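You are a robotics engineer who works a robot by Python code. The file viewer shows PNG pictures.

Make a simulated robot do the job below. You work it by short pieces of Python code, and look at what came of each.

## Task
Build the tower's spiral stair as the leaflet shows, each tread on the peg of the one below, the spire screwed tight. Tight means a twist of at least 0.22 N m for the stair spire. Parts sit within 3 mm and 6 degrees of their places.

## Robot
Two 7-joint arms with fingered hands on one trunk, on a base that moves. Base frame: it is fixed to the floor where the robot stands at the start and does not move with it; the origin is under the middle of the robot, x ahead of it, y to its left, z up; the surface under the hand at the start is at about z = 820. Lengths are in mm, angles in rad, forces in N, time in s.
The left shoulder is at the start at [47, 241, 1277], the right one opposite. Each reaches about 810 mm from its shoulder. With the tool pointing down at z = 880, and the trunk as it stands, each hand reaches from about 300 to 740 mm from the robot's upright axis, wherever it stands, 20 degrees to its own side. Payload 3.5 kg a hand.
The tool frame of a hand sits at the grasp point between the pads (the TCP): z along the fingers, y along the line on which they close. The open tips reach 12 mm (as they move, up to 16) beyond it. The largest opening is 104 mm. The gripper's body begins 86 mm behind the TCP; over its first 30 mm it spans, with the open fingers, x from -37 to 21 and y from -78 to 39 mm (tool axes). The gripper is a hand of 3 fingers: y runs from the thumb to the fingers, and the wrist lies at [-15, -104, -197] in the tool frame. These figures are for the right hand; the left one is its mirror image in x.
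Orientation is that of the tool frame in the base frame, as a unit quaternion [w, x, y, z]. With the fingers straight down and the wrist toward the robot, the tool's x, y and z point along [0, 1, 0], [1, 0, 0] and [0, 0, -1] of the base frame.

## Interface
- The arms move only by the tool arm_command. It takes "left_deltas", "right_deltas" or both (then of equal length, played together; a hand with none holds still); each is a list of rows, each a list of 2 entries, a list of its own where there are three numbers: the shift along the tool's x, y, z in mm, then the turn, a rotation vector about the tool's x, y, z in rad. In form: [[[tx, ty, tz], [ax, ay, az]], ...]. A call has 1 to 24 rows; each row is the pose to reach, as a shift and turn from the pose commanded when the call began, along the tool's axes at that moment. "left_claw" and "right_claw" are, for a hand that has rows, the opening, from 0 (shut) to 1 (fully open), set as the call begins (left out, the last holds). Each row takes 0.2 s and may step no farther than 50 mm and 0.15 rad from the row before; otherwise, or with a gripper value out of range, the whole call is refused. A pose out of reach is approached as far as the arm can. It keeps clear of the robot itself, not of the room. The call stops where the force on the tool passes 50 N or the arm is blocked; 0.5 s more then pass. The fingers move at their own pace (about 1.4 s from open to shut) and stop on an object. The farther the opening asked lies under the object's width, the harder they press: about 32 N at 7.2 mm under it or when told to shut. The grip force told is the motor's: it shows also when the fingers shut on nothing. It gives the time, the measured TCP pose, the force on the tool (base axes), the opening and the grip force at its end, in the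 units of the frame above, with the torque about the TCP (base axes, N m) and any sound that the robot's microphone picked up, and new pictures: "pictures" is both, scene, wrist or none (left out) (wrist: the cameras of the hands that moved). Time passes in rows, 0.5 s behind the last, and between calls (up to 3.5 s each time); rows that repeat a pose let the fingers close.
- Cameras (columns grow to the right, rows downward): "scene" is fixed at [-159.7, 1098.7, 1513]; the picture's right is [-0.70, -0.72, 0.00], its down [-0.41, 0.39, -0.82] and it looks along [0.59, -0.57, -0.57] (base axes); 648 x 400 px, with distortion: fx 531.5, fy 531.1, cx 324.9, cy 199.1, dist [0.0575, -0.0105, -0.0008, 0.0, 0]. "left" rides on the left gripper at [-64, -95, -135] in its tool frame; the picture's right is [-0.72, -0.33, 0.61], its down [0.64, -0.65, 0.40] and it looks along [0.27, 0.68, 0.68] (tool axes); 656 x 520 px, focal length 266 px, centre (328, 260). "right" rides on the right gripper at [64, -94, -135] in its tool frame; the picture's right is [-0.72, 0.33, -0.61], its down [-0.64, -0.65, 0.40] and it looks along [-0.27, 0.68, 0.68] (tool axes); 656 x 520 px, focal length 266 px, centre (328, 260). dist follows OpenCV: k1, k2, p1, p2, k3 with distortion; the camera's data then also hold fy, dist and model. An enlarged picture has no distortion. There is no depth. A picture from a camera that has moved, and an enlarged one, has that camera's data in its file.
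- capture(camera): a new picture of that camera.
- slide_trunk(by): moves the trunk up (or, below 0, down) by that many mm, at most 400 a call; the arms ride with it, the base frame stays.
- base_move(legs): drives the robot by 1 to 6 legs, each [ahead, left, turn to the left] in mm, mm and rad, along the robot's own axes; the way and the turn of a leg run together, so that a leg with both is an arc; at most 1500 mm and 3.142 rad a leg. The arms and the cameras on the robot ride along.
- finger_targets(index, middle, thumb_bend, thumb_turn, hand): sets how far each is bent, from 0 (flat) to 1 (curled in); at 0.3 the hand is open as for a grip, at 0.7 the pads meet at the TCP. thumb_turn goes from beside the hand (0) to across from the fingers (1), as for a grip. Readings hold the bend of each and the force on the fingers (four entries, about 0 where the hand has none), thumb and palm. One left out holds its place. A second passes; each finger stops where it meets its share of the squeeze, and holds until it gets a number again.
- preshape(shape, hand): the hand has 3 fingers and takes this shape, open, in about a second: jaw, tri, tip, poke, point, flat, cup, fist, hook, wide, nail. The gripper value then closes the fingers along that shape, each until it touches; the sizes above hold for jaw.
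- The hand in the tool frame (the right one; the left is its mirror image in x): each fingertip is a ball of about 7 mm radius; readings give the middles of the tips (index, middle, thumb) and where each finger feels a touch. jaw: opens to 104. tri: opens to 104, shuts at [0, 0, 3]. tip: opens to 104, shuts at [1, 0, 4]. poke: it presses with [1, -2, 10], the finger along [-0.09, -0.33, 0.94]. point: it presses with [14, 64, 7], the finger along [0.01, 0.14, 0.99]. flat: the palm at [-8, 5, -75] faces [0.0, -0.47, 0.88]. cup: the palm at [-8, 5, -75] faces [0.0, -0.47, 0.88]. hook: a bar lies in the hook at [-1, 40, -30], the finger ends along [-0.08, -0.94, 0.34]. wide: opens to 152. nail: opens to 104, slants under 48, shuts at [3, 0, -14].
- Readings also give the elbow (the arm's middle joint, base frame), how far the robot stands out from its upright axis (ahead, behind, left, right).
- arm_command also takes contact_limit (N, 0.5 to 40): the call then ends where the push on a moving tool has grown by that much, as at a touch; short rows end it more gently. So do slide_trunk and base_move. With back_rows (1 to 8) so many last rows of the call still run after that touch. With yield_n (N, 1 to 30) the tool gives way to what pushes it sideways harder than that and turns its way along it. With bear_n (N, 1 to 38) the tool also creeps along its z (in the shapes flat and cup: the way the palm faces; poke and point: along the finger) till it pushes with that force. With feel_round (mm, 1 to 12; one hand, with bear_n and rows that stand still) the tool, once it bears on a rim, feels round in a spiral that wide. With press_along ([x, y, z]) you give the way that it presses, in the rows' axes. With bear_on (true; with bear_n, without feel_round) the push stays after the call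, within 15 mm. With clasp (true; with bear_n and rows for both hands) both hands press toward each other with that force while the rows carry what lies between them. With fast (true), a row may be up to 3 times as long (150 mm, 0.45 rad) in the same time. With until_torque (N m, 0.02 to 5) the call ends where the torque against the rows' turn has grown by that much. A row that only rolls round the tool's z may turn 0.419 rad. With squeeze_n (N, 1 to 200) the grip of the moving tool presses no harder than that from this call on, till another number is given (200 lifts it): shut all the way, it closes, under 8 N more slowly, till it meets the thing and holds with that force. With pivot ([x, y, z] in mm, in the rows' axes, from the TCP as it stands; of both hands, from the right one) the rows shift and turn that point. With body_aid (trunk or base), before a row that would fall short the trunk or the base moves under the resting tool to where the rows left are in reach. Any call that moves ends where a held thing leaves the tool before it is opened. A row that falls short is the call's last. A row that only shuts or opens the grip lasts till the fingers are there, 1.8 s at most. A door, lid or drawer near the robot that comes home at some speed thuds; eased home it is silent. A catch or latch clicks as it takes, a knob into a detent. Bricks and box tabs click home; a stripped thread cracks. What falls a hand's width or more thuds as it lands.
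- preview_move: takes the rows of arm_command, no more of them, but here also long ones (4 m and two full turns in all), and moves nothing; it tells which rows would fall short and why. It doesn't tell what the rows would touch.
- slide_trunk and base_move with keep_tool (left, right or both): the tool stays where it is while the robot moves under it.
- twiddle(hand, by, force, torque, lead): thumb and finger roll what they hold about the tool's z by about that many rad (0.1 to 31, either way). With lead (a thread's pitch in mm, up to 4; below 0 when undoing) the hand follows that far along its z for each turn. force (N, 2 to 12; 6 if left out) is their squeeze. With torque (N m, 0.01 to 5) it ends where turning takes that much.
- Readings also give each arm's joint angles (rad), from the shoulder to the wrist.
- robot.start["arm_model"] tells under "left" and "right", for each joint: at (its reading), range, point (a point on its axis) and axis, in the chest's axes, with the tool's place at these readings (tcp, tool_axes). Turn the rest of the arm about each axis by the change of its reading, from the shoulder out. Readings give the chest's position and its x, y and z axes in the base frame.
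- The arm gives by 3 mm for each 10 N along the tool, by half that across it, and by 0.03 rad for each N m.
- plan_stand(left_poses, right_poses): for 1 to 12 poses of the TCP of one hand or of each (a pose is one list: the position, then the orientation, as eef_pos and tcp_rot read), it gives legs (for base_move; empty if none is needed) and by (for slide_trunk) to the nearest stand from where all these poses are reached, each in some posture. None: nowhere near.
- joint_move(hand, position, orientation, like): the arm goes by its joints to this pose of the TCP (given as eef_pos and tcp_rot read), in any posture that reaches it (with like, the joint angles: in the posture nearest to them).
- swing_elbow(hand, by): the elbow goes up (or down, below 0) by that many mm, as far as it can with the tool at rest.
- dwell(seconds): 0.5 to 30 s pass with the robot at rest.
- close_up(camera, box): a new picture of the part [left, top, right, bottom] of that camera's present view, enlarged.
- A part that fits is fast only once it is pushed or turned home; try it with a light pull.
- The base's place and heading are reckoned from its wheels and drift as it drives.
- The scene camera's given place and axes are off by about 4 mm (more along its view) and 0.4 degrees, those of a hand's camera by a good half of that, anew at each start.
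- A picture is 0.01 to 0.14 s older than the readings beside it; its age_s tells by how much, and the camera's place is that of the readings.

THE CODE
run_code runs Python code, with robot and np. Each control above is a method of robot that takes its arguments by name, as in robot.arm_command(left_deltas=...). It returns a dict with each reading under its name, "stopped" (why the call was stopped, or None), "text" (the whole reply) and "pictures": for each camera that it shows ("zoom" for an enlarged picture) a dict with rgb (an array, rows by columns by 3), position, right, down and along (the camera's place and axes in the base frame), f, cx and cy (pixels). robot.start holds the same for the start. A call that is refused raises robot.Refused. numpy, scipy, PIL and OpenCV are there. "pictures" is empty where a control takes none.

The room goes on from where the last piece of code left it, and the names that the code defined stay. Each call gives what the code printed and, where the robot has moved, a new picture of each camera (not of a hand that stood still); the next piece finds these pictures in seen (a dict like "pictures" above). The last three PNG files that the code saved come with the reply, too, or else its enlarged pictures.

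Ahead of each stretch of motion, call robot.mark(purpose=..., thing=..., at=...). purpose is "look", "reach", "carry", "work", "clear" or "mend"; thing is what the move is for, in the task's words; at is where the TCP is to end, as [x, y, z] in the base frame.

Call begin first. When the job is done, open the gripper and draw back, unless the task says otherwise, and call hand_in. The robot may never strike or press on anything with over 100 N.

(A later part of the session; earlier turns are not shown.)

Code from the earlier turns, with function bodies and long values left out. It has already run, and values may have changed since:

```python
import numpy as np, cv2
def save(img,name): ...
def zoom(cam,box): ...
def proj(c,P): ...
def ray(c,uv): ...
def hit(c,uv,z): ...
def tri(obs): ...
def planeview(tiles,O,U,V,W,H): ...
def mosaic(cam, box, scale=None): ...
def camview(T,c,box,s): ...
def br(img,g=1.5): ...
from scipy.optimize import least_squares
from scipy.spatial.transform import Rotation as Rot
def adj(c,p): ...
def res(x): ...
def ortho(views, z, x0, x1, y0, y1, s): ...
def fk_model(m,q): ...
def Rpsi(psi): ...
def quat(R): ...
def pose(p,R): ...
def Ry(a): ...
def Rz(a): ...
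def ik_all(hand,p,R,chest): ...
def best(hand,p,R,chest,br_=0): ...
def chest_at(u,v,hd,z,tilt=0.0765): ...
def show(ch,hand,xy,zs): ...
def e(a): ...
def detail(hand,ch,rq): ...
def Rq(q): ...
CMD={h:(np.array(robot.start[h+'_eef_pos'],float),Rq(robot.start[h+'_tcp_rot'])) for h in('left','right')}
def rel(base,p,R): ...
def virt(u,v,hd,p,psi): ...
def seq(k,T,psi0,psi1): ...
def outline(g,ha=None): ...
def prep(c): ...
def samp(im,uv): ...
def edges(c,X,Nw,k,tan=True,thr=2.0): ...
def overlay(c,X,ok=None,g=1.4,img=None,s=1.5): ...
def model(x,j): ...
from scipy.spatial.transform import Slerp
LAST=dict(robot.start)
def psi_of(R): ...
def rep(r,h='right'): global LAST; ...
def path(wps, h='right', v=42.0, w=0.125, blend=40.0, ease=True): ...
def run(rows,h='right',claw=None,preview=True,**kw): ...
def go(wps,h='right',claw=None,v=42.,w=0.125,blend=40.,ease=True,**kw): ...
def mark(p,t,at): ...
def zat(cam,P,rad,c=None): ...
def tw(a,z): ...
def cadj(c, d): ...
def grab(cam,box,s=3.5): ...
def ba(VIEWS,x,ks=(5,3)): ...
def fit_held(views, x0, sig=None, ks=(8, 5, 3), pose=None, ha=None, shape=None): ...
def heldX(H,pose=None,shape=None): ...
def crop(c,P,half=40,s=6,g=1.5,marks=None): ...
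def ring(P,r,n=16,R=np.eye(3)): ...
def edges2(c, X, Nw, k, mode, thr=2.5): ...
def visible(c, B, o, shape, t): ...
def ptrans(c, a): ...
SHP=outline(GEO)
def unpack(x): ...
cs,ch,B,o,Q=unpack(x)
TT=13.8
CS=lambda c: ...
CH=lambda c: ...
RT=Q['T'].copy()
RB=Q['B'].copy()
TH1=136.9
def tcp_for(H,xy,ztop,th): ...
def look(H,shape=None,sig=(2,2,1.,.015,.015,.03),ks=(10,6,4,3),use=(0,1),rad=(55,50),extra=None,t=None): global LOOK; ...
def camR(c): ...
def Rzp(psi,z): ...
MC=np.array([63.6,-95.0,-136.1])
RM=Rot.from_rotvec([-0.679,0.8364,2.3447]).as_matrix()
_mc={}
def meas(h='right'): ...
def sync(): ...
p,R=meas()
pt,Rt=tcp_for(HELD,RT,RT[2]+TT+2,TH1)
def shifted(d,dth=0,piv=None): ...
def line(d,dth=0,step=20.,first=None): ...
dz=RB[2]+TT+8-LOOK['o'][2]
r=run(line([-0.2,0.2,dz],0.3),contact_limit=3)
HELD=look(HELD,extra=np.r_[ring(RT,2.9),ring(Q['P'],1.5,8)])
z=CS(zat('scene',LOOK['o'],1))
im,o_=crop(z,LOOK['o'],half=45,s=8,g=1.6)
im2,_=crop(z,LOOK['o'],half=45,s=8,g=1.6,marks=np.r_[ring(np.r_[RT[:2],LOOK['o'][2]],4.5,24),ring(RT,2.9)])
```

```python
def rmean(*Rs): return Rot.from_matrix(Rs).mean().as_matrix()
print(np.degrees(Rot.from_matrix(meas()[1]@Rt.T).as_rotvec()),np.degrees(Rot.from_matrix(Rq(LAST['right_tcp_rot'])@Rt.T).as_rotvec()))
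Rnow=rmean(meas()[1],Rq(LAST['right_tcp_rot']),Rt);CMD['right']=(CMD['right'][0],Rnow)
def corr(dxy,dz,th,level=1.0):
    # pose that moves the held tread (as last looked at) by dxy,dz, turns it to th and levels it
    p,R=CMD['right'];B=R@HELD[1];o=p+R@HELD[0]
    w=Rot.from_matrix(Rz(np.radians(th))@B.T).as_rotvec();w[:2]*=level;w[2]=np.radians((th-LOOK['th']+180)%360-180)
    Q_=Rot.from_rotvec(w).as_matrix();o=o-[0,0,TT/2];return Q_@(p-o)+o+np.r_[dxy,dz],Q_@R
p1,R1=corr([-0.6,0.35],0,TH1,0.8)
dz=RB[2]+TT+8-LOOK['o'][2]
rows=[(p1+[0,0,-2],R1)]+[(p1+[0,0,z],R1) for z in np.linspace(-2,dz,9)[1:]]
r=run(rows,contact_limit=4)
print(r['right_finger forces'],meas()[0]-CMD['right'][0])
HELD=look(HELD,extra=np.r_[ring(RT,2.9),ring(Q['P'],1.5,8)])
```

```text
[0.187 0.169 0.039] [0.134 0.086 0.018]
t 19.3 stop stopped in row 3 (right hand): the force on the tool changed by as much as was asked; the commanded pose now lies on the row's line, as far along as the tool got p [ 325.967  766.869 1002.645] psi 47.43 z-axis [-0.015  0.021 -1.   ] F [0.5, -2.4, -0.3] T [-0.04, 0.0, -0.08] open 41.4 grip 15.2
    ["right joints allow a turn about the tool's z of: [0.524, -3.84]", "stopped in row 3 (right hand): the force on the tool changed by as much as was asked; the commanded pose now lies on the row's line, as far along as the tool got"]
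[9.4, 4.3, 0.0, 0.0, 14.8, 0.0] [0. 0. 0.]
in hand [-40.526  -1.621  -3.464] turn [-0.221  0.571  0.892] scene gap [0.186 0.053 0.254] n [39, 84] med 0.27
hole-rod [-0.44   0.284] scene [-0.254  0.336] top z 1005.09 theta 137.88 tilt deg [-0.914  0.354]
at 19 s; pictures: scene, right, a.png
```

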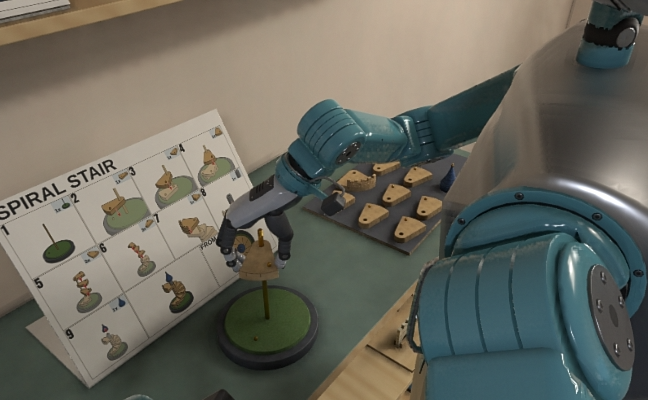

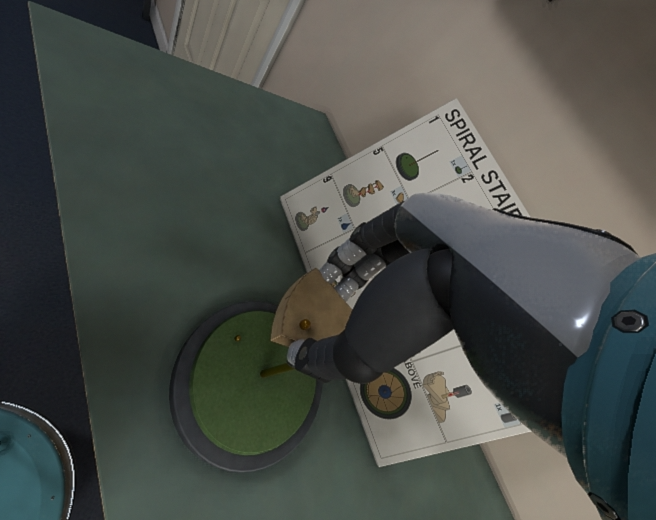

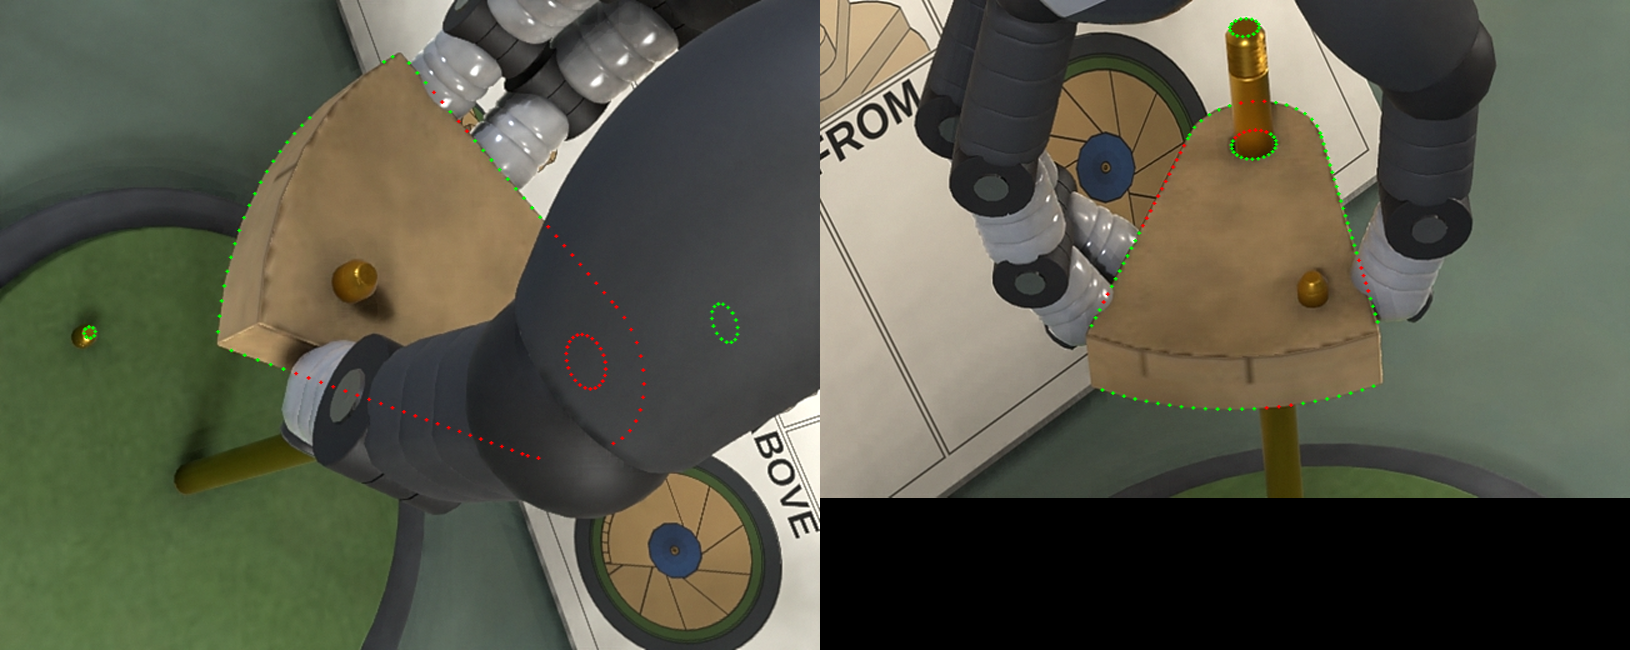

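```python
CMD['right']=(CMD['right'][0],rmean(meas()[1],Rq(LAST['right_tcp_rot']),R1))
dz=RB[2]+TT+8-LOOK['o'][2]
r=run(line([0,0,-60],0,10),yield_n=1,contact_limit=6,squeeze_n=22)
print(r['right_finger forces'],r['right_fingertips'])
HELD=look(HELD,extra=np.r_[ring(RT,2.9),ring(Q['P'],1.5,8)])
z=zat('scene',RT-[0,0,20],70);save(br(z['rgb']),'b.png')
```

```text
t 20.3 stop stopped in row 2 (right hand): the force on the tool changed by as much as was asked; the commanded pose now lies on the row's line, as far along as the tool got p [326.037 766.645 999.649] psi 47.14 z-axis [-0.013  0.022 -1.   ] F [0.2, -2.1, 1.4] T [-0.06, -0.04, -0.06] open 39.3 grip 21.8
    ["right joints allow a turn about the tool's z of: [0.524, -3.84]", "stopped in row 2 (right hand): the force on the tool changed by as much as was asked; the commanded pose now lies on the row's line, as far along as the tool got"]
[13.7, 6.9, 0.1, 0.0, 21.3, 0.0] [[5.6, 28.3, 3.4], [-11.3, 24.1, 2.9], [0.2, -30.1, 2.5]]
in hand [-39.631  -2.121  -5.32 ] turn [-0.242  2.61  -0.792] scene gap [1.018 0.095 0.583] n [39, 82] med 0.29
hole-rod [-1.488  0.116] scene [-0.47   0.211] top z 1003.99 theta 136.78 tilt deg [-3.082  1.903]
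at 20 s; pictures: scene, a.png, b.png
```

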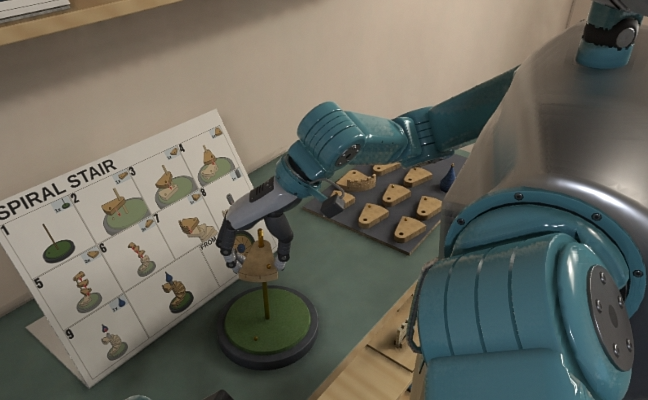

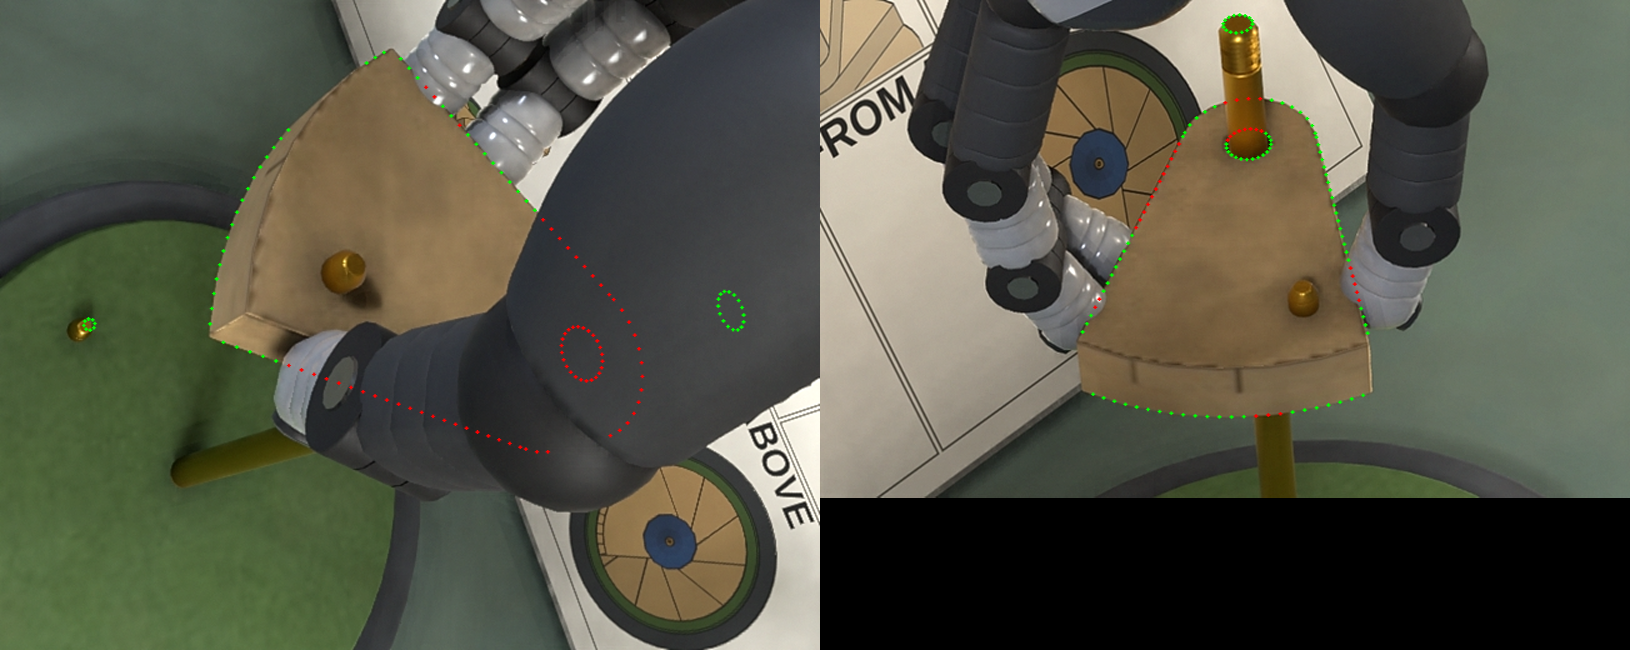

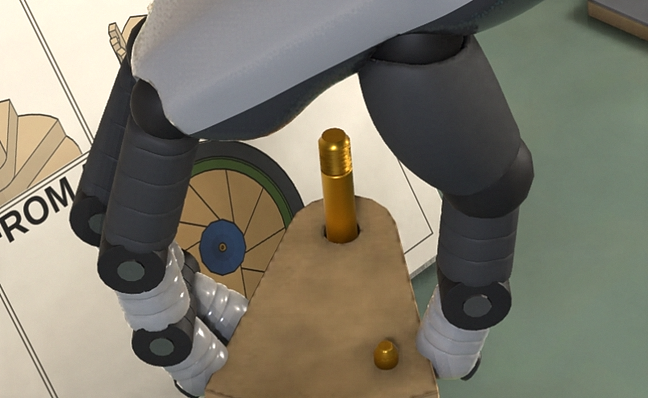

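```python
def grasp_in_tread(r,lam,side,depth=5.3,y=0.):
    # side=+1: tool x points to the wide end; -1: to the hub. Returns TCP and tool axes in the tread frame
    l=np.radians(lam);z=np.array([-np.sin(l),0,-np.cos(l)]);x=side*np.array([np.cos(l),0,-np.sin(l)]);Rg=np.stack([x,np.cross(z,x),z],1)
    return np.array([r,0,-depth])-3.5*z+y*Rg[:,1],Rg
Rnow=rmean(meas()[1],Rq(LAST['right_tcp_rot']));p=meas()[0];CMD['right']=(p,Rnow)
B=Rnow@HELD[1];o=p+Rnow@HELD[0];print('now in tread frame',B.T@(p-o))
pg,Rg=grasp_in_tread(19,12,1,5.3,1.2);print(pg)
pn,Rn=o+B@pg+[0,-0.4,0],B@Rg
mark('mend','first tread',pn)
sl=Slerp([0,1],Rot.from_matrix([Rnow,Rn]))
rows=[(p+[0,-0.4,0.3],Rnow)]*2+[(p+(pn-p)*t,sl(t).as_matrix()) for t in np.linspace(0,1,11)[1:]]
r=run(rows,squeeze_n=1.5,contact_limit=5)
print(r['right_finger forces'],r['right_fingertips'])
pm,Rm=meas();Hn=(Rm.T@(o-pm),Rm.T@B)
HELD=look(Hn,sig=(2,2,2,.05,.05,.05),ks=(14,8,5,3),extra=np.r_[ring(RT,2.9),ring(Q['P'],1.5,8)])
```

```text
now in tread frame [39.954 -1.875 -1.888]
[19.728 -1.2   -1.876]
t 22.5 stop stopped in row 9 (right hand): the held thing left the tool; the commanded pose is now the measured one p [335.085 759.678 998.898] psi 47.26 z-axis [ 0.103 -0.083 -0.991] F [-0.6, 0.0, 0.0] T [0.0, 0.01, 0.02] open 30.2 grip 0.0
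    ["right joints allow a turn about the tool's z of: [0.524, -3.84]", 'stopped in row 9 (right hand): the held thing left the tool; the commanded pose is now the measured one']
[0.1, 0.0, 0.0, 0.0, 0.0, 0.1] [[6.1, 21.8, 4.0], [-10.6, 20.2, 3.6], [0.2, -22.5, 3.3]]
in hand [-29.157  -3.528  -2.075] turn [2.36  2.697 0.371] scene gap [ 0.002 -0.043  0.032] n [3, 2] med 0.27
hole-rod [-1.518 -0.298] scene [-1.516 -0.342] top z 1004.75 theta 137.19 tilt deg [-3.395  5.423]
at 23 s; pictures: scene, right, a.png
```

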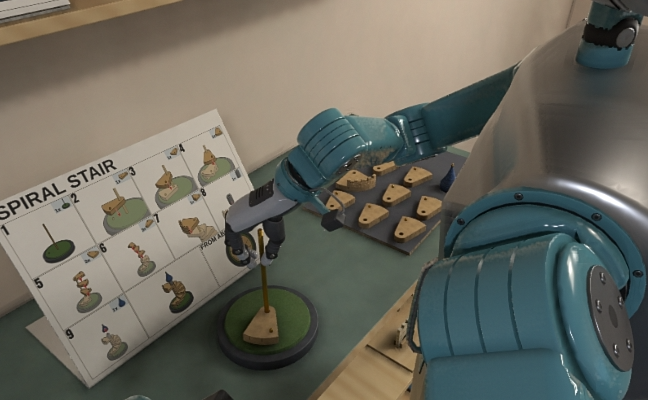

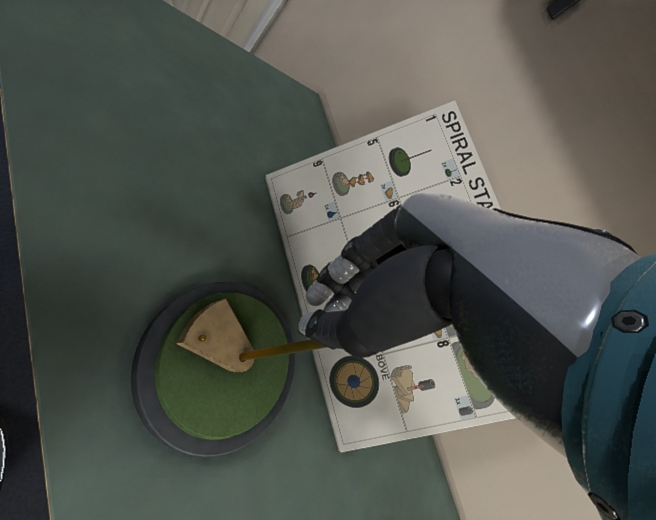

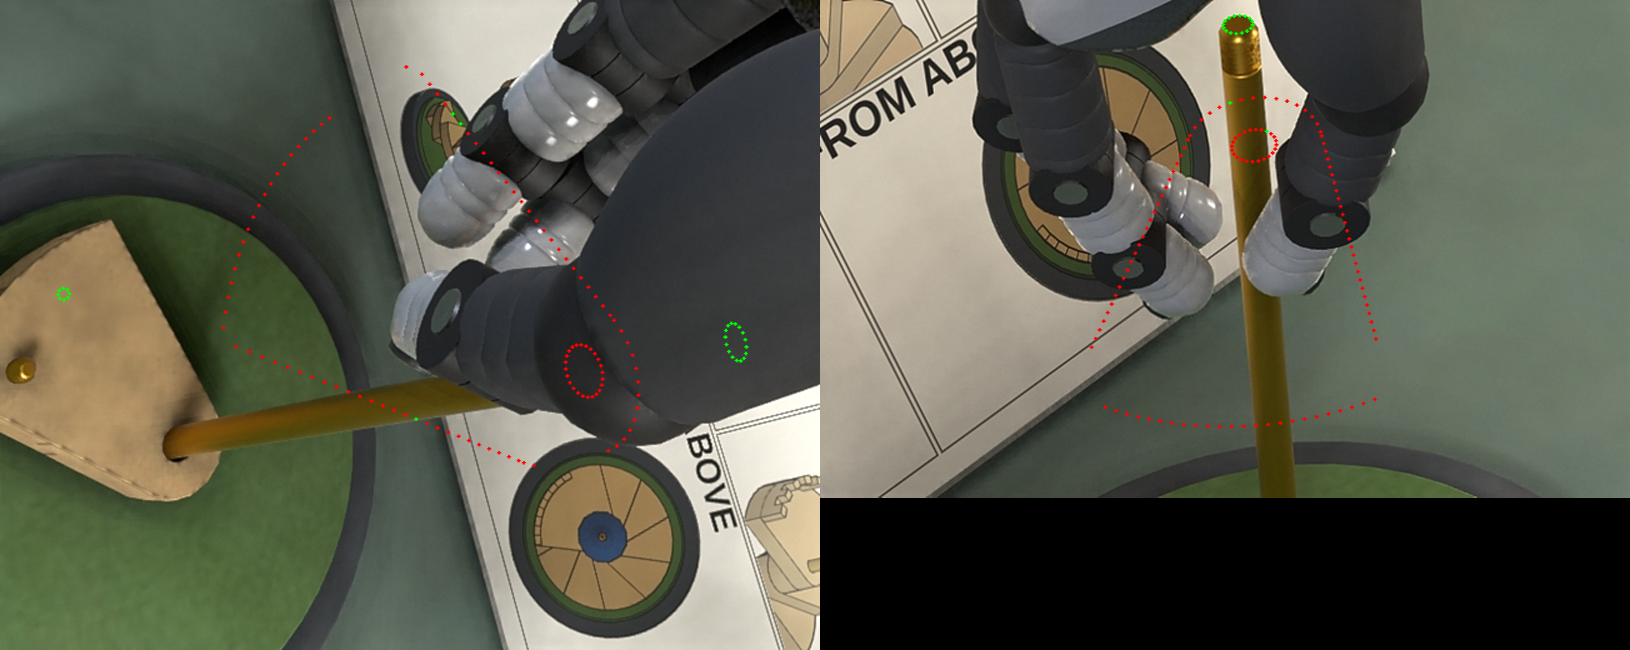

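```python
def fit_world(o0,th0,shape=None,sig=(.5,.5,5,.05,.05,.2),ks=(14,8,5,3),use=(0,1),extra=None,gap=1.0,rad=(55,50),t=None,pic=True):
    shape=shape or SHP;t=t or TT;B0=Rz(np.radians(th0));ctr=np.array(o0)+B0@[25,0,-5]
    cams=[CH(prep(zat('right',ctr,rad[0]))),CS(prep(zat('scene',ctr,rad[1])))]
    xp=np.r_[o0,np.zeros(6)];x=xp.copy();sg=np.r_[sig,gap,gap,gap]
    un=lambda x:(B0@Rot.from_rotvec(x[3:6]).as_matrix(),x[:3])
    for k in ks:
        B,o=un(x);D=[]
        for j,c in enumerate(cams):
            Pm,Nm,md=visible(c,B,o,shape,t);a=edges2(c,Pm@B.T+o+(1-j)*x[6:9],Nm@B.T,k,md);D.append((Pm,a[0],a[1],a[2]&(j in use)))
        def f(x):
            B,o=un(x);return np.concatenate([((proj(c,Pm@B.T+o+(1-j)*x[6:9])-tg)*n).sum(1)[ok] for j,(c,(Pm,tg,n,ok)) in enumerate(zip(cams,D))]+[1.5*(x-xp)/sg])
        s=least_squares(f,x,loss='soft_l1',f_scale=0.7,x_scale='jac');x=s.x
    B,o=un(x);ims=[overlay(c,d[0]@B.T+o+(1-j)*x[6:9],d[3],s=1.25) for j,(c,d) in enumerate(zip(cams,D))]
    if extra is not None: ims=[overlay(c,extra,img=i,s=1.25) for c,i in zip(cams,ims)]
    h=max(i.shape[0] for i in ims)
    if pic: save(np.hstack([np.pad(i,((0,h-i.shape[0]),(0,0),(0,0))) for i in ims]),'a.png')
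    th=np.degrees(np.arctan2(B[1,0],B[0,0]))
    print('hole',o,'theta %.2f'%th,'tilt',np.degrees(B[:2,2]),'hand gap',x[6:9],'n',[int(d[3].sum()) for d in D],'med %.2f'%np.median(np.abs(s.fun)))
    return o,B,th
z=CS(zat('scene',RB+[-18,18,14],50));save(overlay(z,np.r_[tw([*RB[:2],TH1],RB[2]+TT)[0],tw([*RB[:2],TH1],RB[2])[0]]),'b.png')
o,B,th=fit_world(RB+[0,0,TT+3],TH1,ks=(20,14,8,5,3))
```

```text
hole [354.818 737.789 864.013] theta 131.36 tilt [ 2.584 -4.593] hand gap [-0.004 -1.006 -0.945] n [99, 106] med 0.30
at 23 s; pictures: b.png, a.png
```

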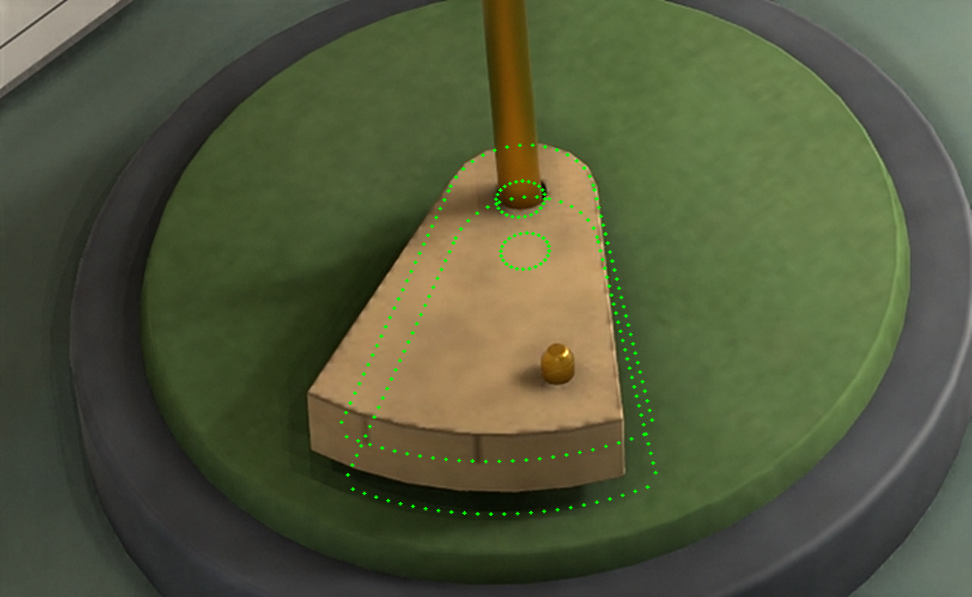

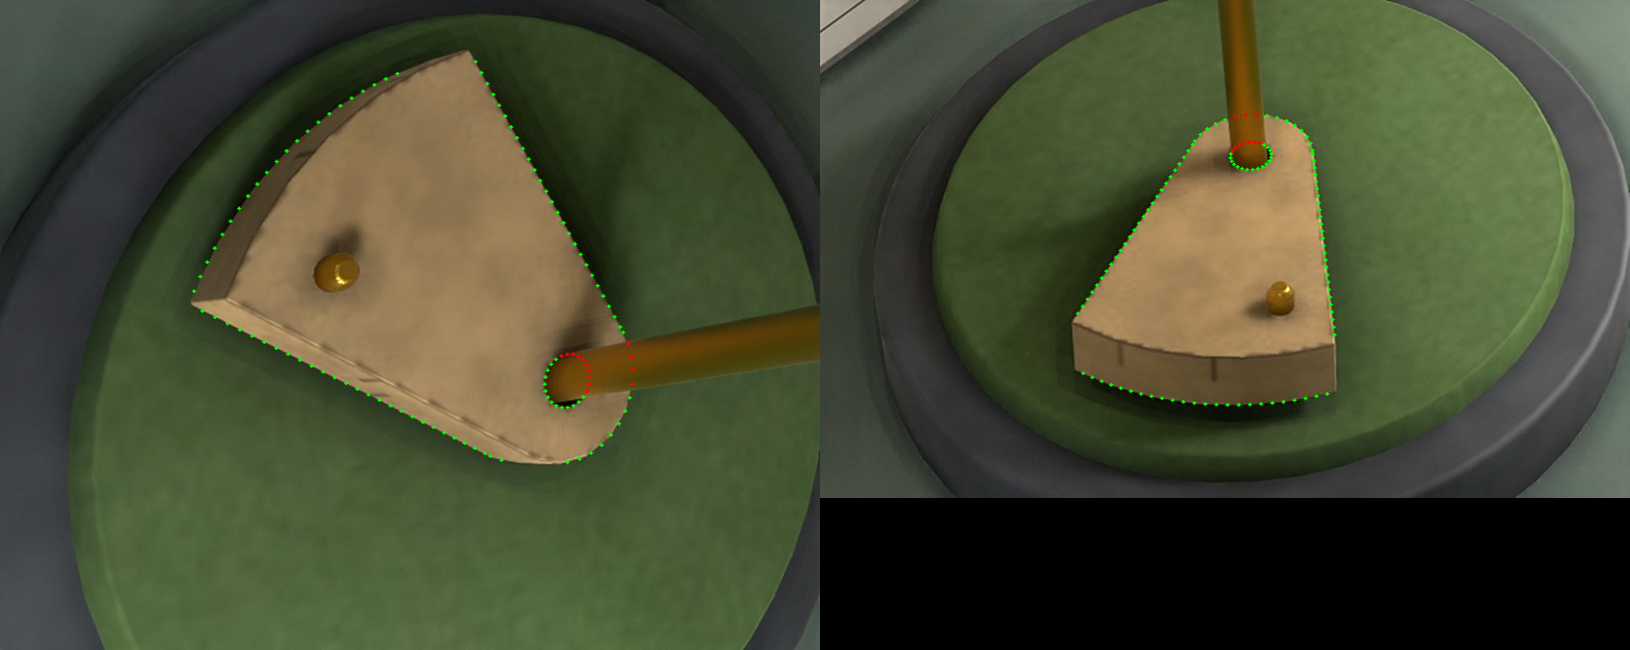

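```python
def grasp_world(o,th,r,lam,side,depth=5.3,y=0.):
    pg,Rg=grasp_in_tread(r,lam,side,depth,y);B=Rz(np.radians(th));return np.array(o,float)+B@pg,B@Rg
CMD['right']=(meas()[0],rmean(meas()[1],Rq(LAST['right_tcp_rot'])))
O1=np.r_[RB[:2],RB[2]+TT]
pa,Ra=grasp_world(O1,TH1,38,8,1,2.8,2.5)
mark('mend','first tread',pa)
r=go([(pa+[0,0,100],Ra),(pa+[0,0,12],Ra),(pa,Ra)],claw=0.585,v=32,blend=15,squeeze_n=15)
print(r['right_fingertips'],pa)
o,B,th=fit_world(o,th,ks=(20,14,8,5,3))
```

```text
t 25.0 stop None p [328.694 767.438 863.793] psi 46.71 z-axis [ 0.103 -0.096 -0.99 ] F [-0.6, -0.3, -0.1] T [0.03, 0.03, 0.01] open 60.3 grip 0.1
    ["right joints allow a turn about the tool's z of: [1.222, -2.793]"]
[[5.9, 37.6, 4.0], [-10.4, 36.8, 3.8], [0.0, -39.1, 2.7]] [328.826 766.131 862.854]
hole [354.698 737.899 864.29 ] theta 131.36 tilt [ 2.689 -4.426] hand gap [-0.546  0.772 -1.165] n [55, 101] med 0.25
at 25 s; pictures: scene, right, a.png
```

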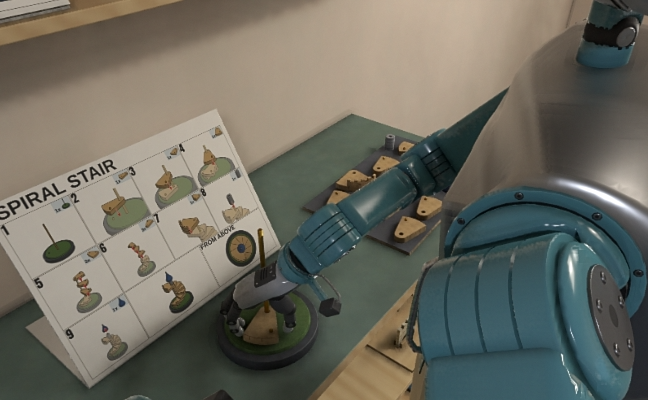

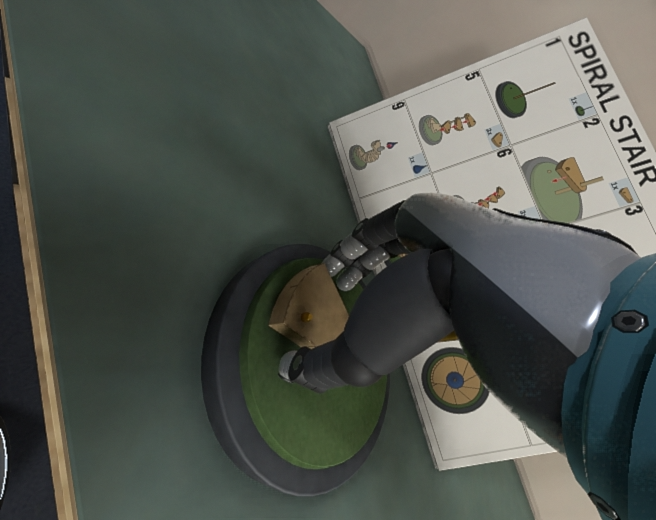

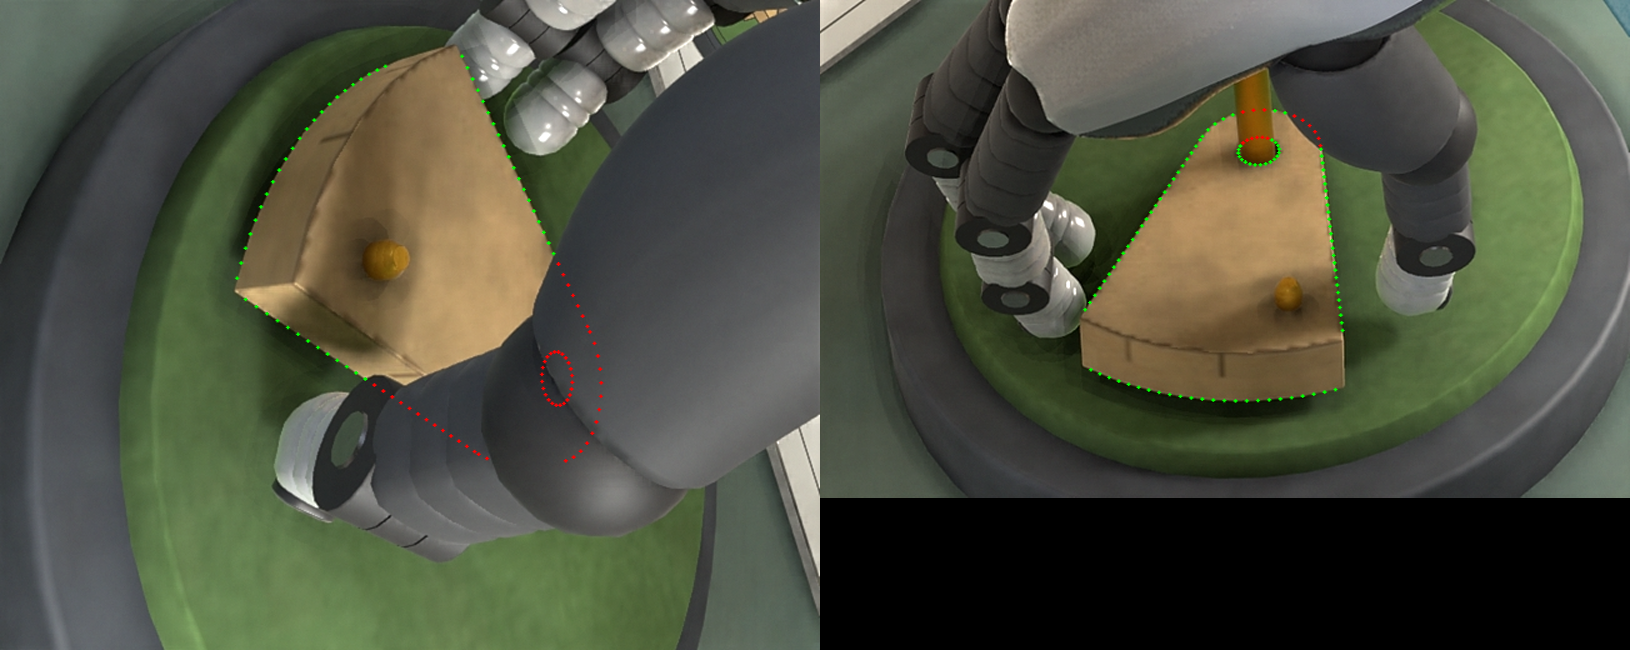

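```python
mark('mend','first tread',pa-8.5*Ra[:,1])
r=run([(pa-d*Ra[:,1]-[0,0,min(d,5)*0.2],Ra) for d in(3,4.5,5.5,6.5,7.5,8.2,8.6)],contact_limit=2)
print(r['right_finger forces'])
o,B,th=fit_world(O1,TH1,ks=(20,14,8,5,3))
```

```text
t 26.8 stop stopped in row 7 (right hand): the force on the tool changed by as much as was asked; the commanded pose now lies on the row's line, as far along as the tool got p [324.612 761.086 862.885] psi 46.55 z-axis [ 0.103 -0.095 -0.99 ] F [3.0, 1.5, -0.6] T [0.0, -0.03, -0.04] open 62.8 grip 0.0
    ["right joints allow a turn about the tool's z of: [1.222, -2.967]", "stopped in row 7 (right hand): the force on the tool changed by as much as was asked; the commanded pose now lies on the row's line, as far along as the tool got"]
[2.8, 0.0, 0.1, 0.0, 0.0, 0.1]
hole [354.986 737.742 864.2  ] theta 131.51 tilt [ 2.896 -3.733] hand gap [-0.183 -0.664 -0.666] n [59, 105] med 0.29
at 27 s; pictures: scene, right, a.png
```

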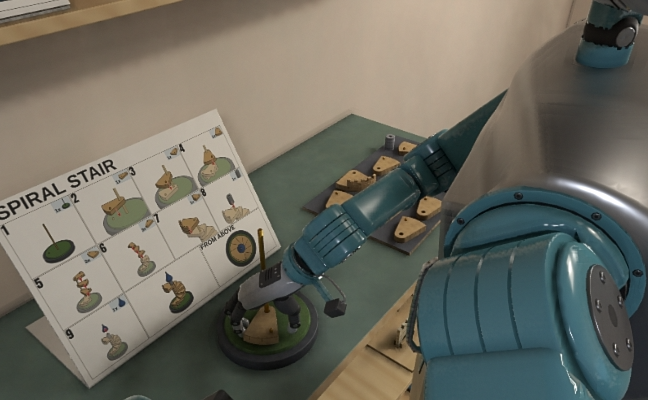

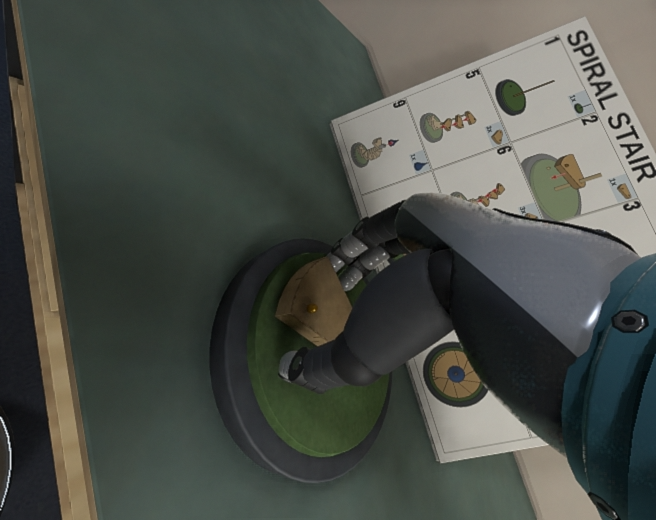

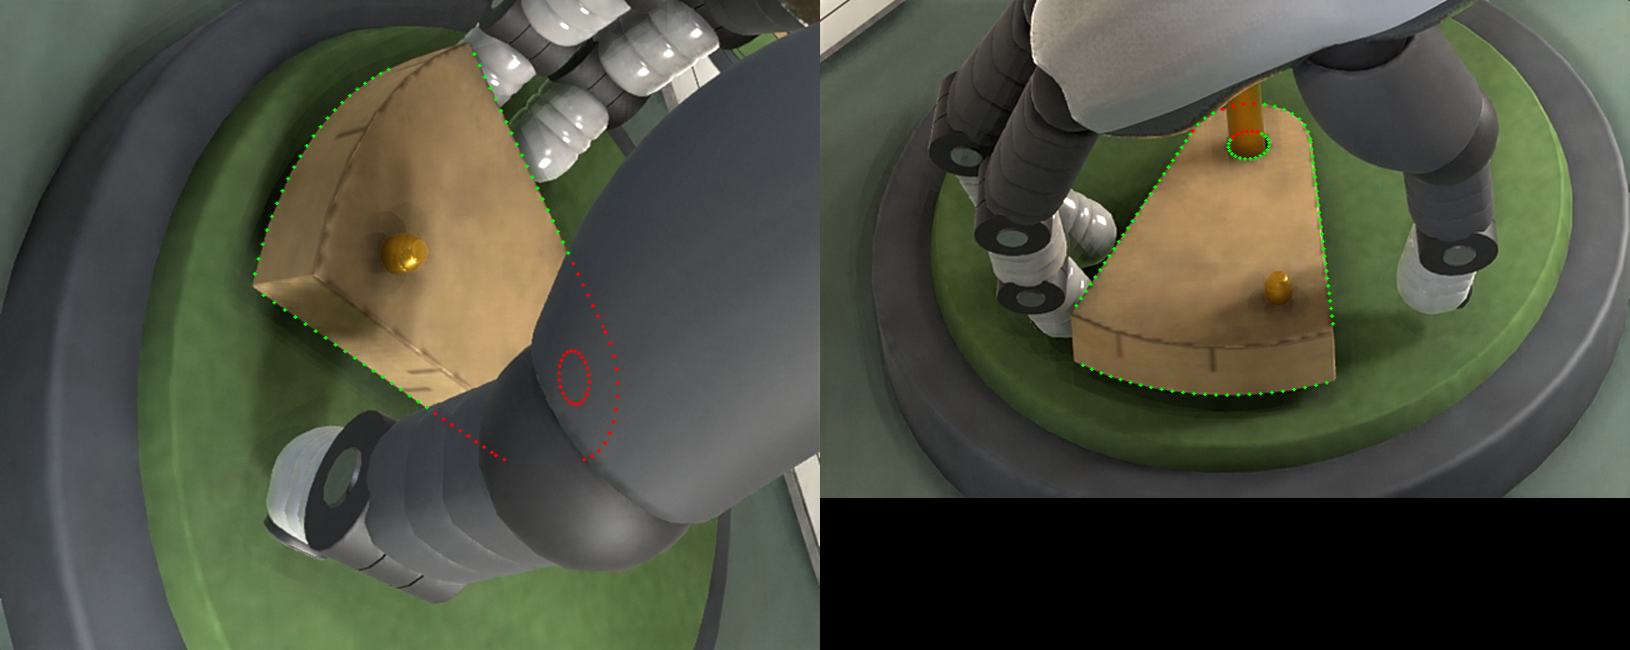

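```python
Rl=rmean(meas()[1],Rq(LAST['right_tcp_rot']),Ra);pl=(meas()[0]+LAST['right_eef_pos'])/2;CMD['right']=(pl,Rl)
pg,Rg=grasp_in_tread(23.5,15,1,6.0,1.2);pn,Rn=o+B@pg,B@Rg
mark('mend','first tread',pn)
r=go([(pl+4*Rl[:,1],Rl),(pn,Rn)],v=8,w=0.04,blend=3,contact_limit=4)
if not r['stopped']:
    r=run([CMD['right']],claw=0,squeeze_n=22);print(r['right_finger forces'],r['right_fingertips'])
o,B,th=fit_world(o,th,ks=(20,14,8,5,3))
```

```text
t 28.2 stop None p [339.815 758.391 862.911] psi 41.60 z-axis [ 0.116 -0.126 -0.985] F [-0.9, 0.9, -0.5] T [0.0, -0.01, 0.0] open 62.2 grip 0.1
    ["right joints allow a turn about the tool's z of: [1.047, -2.793]"]
t 29.9 stop None p [340.936 758.768 862.75 ] psi 41.78 z-axis [ 0.12  -0.127 -0.985] F [1.8, 1.7, 1.1] T [0.04, 0.0, 0.03] open 34.0 grip 22.1
    ["right joints allow a turn about the tool's z of: [1.047, -2.793]"]
[9.4, 3.7, 0.1, 0.1, 11.7, 0.1] [[6.2, 23.6, 3.6], [-11.2, 19.7, 4.5], [0.8, -28.5, 3.6]]
hole [355.004 737.747 864.33 ] theta 131.66 tilt [ 2.854 -3.583] hand gap [ 0.186 -0.696 -1.003] n [65, 96] med 0.28
at 30 s; pictures: scene, right, a.png
```

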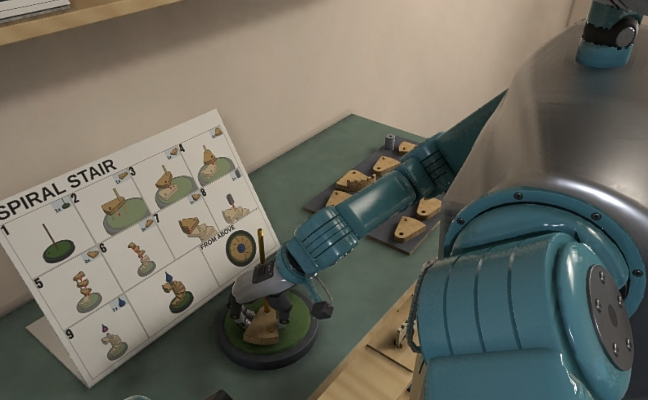

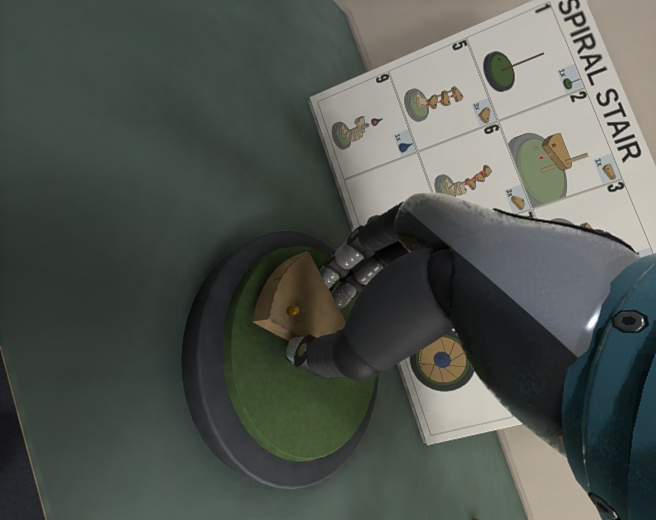

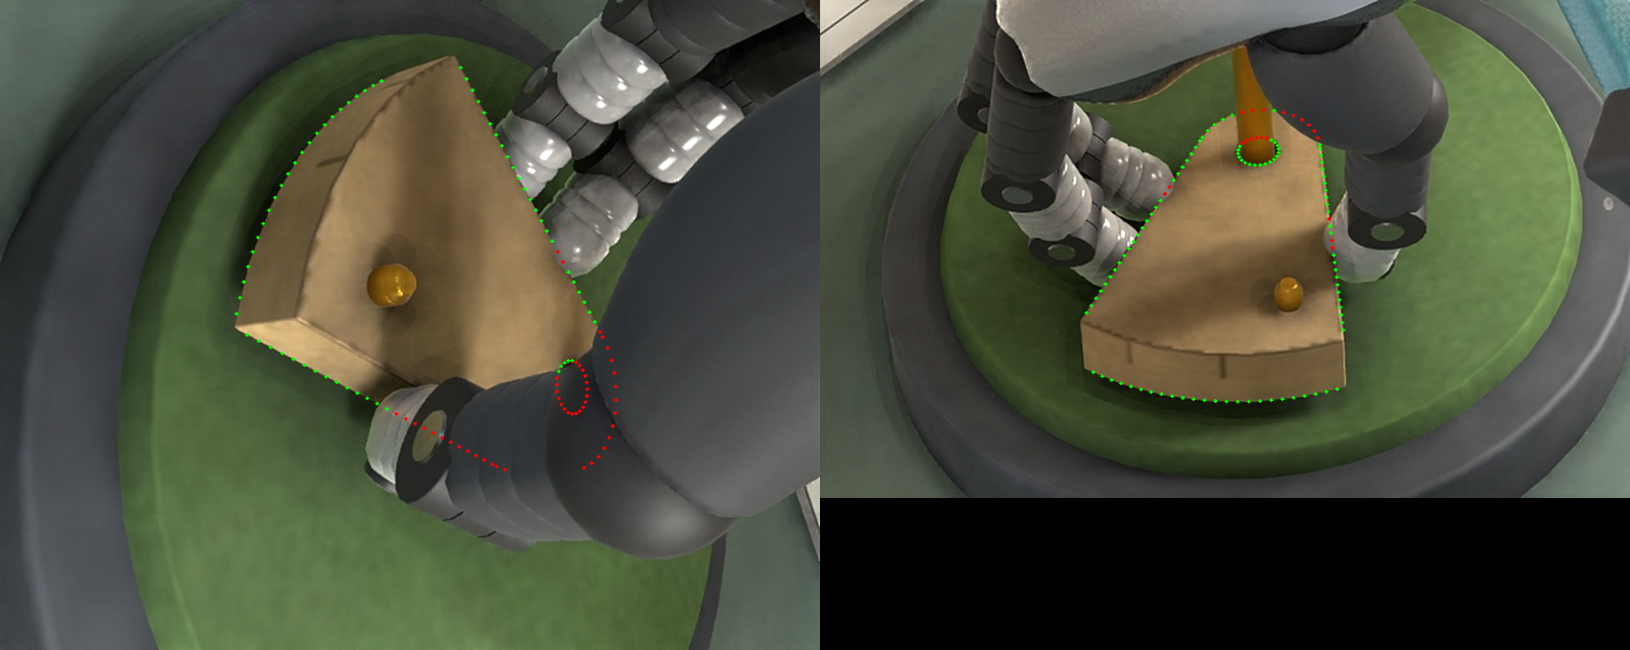

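```python
CMD['right']=(CMD['right'][0],CMD['right'][1]);pc,Rc=CMD['right']
HELD=(Rc.T@(o-pc),Rc.T@B)
def carry_rows(H,o1,B1,n):
    pc,Rc=CMD['right'];o0=pc+Rc@H[0];B0=Rc@H[1];sl=Slerp([0,1],Rot.from_matrix([B0,B1]));out=[]
    for t in np.linspace(0,1,n+1)[1:]:
        R=sl(t).as_matrix()@H[1].T;out.append((o0+(o1-o0)*t-R@H[0],R))
    return out
o1=np.r_[RB[:2]+[0.3,0.3],RB[2]+TT+7.3]
mark('mend','first tread',tcp_for(HELD,o1,o1[2],th)[0])
r=run(carry_rows(HELD,o1,Rz(np.radians(th)),6),contact_limit=10)
print(r['right_finger forces'],r['right_fingertips'])
o,B,th=fit_world(o1,th,ks=(20,14,8,5,3))
```

```text
t 31.3 stop None p [340.247 758.029 863.52 ] psi 41.71 z-axis [ 0.166 -0.184 -0.969] F [0.5, 2.8, -5.1] T [0.08, 0.0, -0.03] open 30.8 grip 22.0
    ["right joints allow a turn about the tool's z of: [1.047, -2.618]"]
[14.6, 5.9, 0.1, 0.0, 19.3, 0.0] [[4.8, 22.1, 4.1], [-12.1, 19.1, 4.2], [-0.3, -27.7, 3.4]]
hole [355.154 737.418 863.965] theta 131.86 tilt [ 2.897 -3.602] hand gap [-0.741 -0.674 -0.408] n [68, 87] med 0.24
at 31 s; pictures: scene, right, a.png
```

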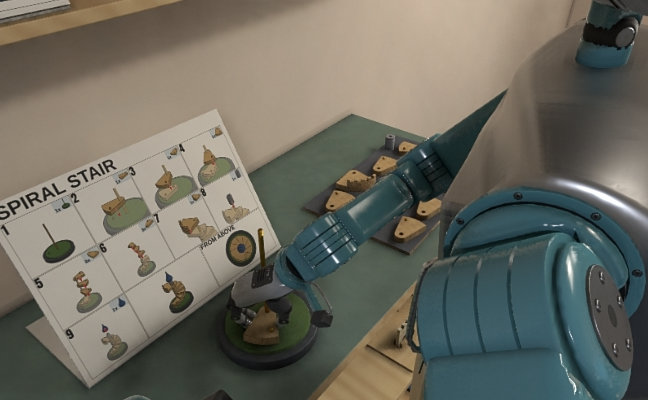

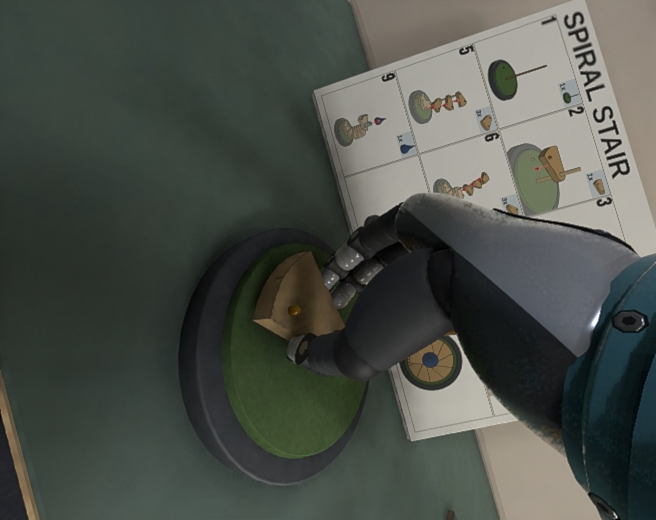

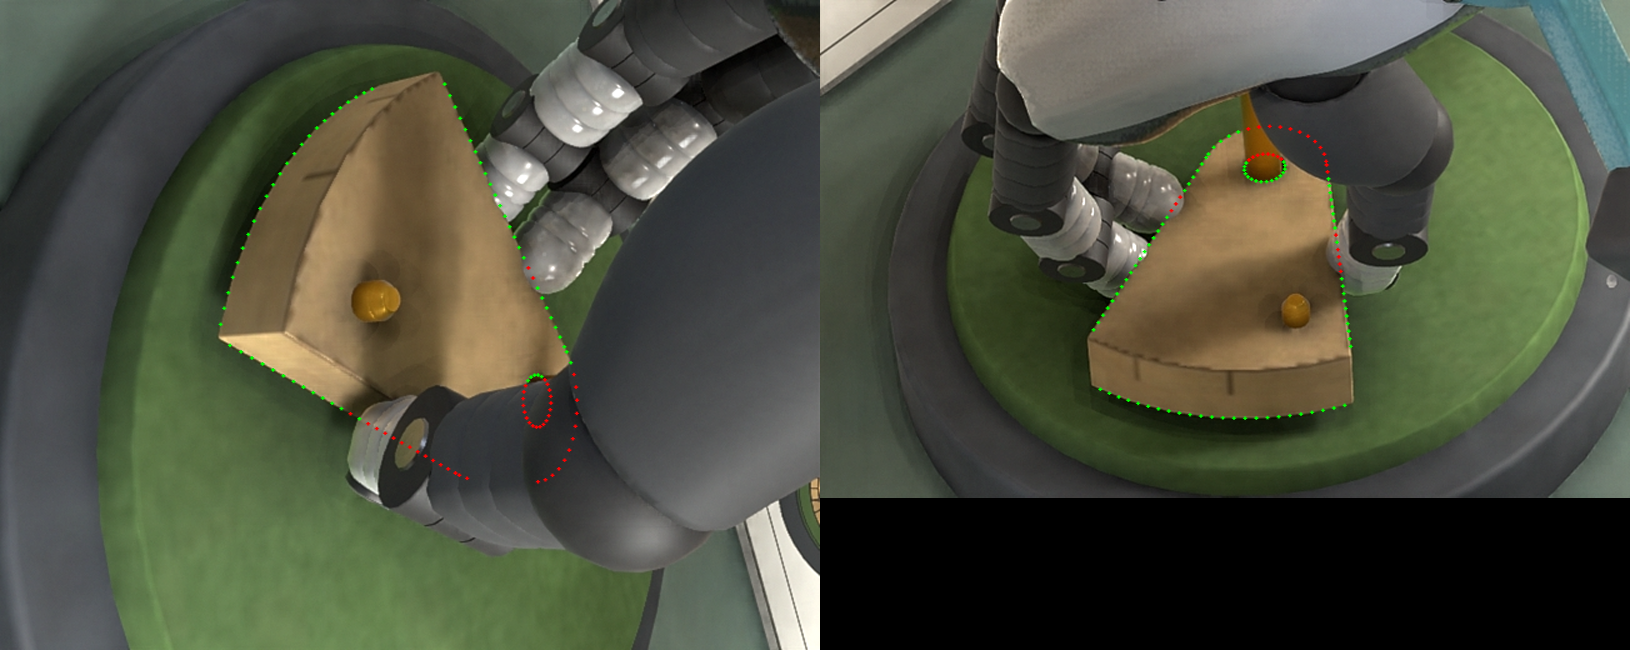

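```python
REFB=CS(prep(zat('scene',RB,75)))
rows=[shifted([0,0.15*i,0],i*1.0) for i in range(1,6)]
mark('mend','first tread',rows[-1][0])
r=run(rows,until_torque=0.3)
print(r['right_finger forces'],r['right_fingertips'])
o,B,th=fit_world(o,th+2,ks=(20,14,8,5,3),extra=ring(RT,2.9))
z=CS(zat('scene',RB,75));save(np.hstack([br(REFB['rgb']),br(z['rgb'])]),'b.png')
```

```text
t 32.6 stop None p [338.851 757.287 864.609] psi 46.62 z-axis [ 0.186 -0.176 -0.967] F [0.3, 0.0, -6.2] T [0.05, -0.06, -0.09] open 30.5 grip 23.0
    ["right joints allow a turn about the tool's z of: [1.047, -2.793]"]
[15.6, 5.3, 0.0, 0.1, 20.0, 0.1] [[4.7, 23.6, 3.8], [-11.0, 18.6, 3.1], [2.1, -29.6, 2.0]]
hole [353.529 736.729 864.217] theta 133.19 tilt [ 2.99  -3.463] hand gap [-0.417 -0.255 -0.181] n [64, 89] med 0.26
at 33 s; pictures: scene, right, a.png, b.png
```

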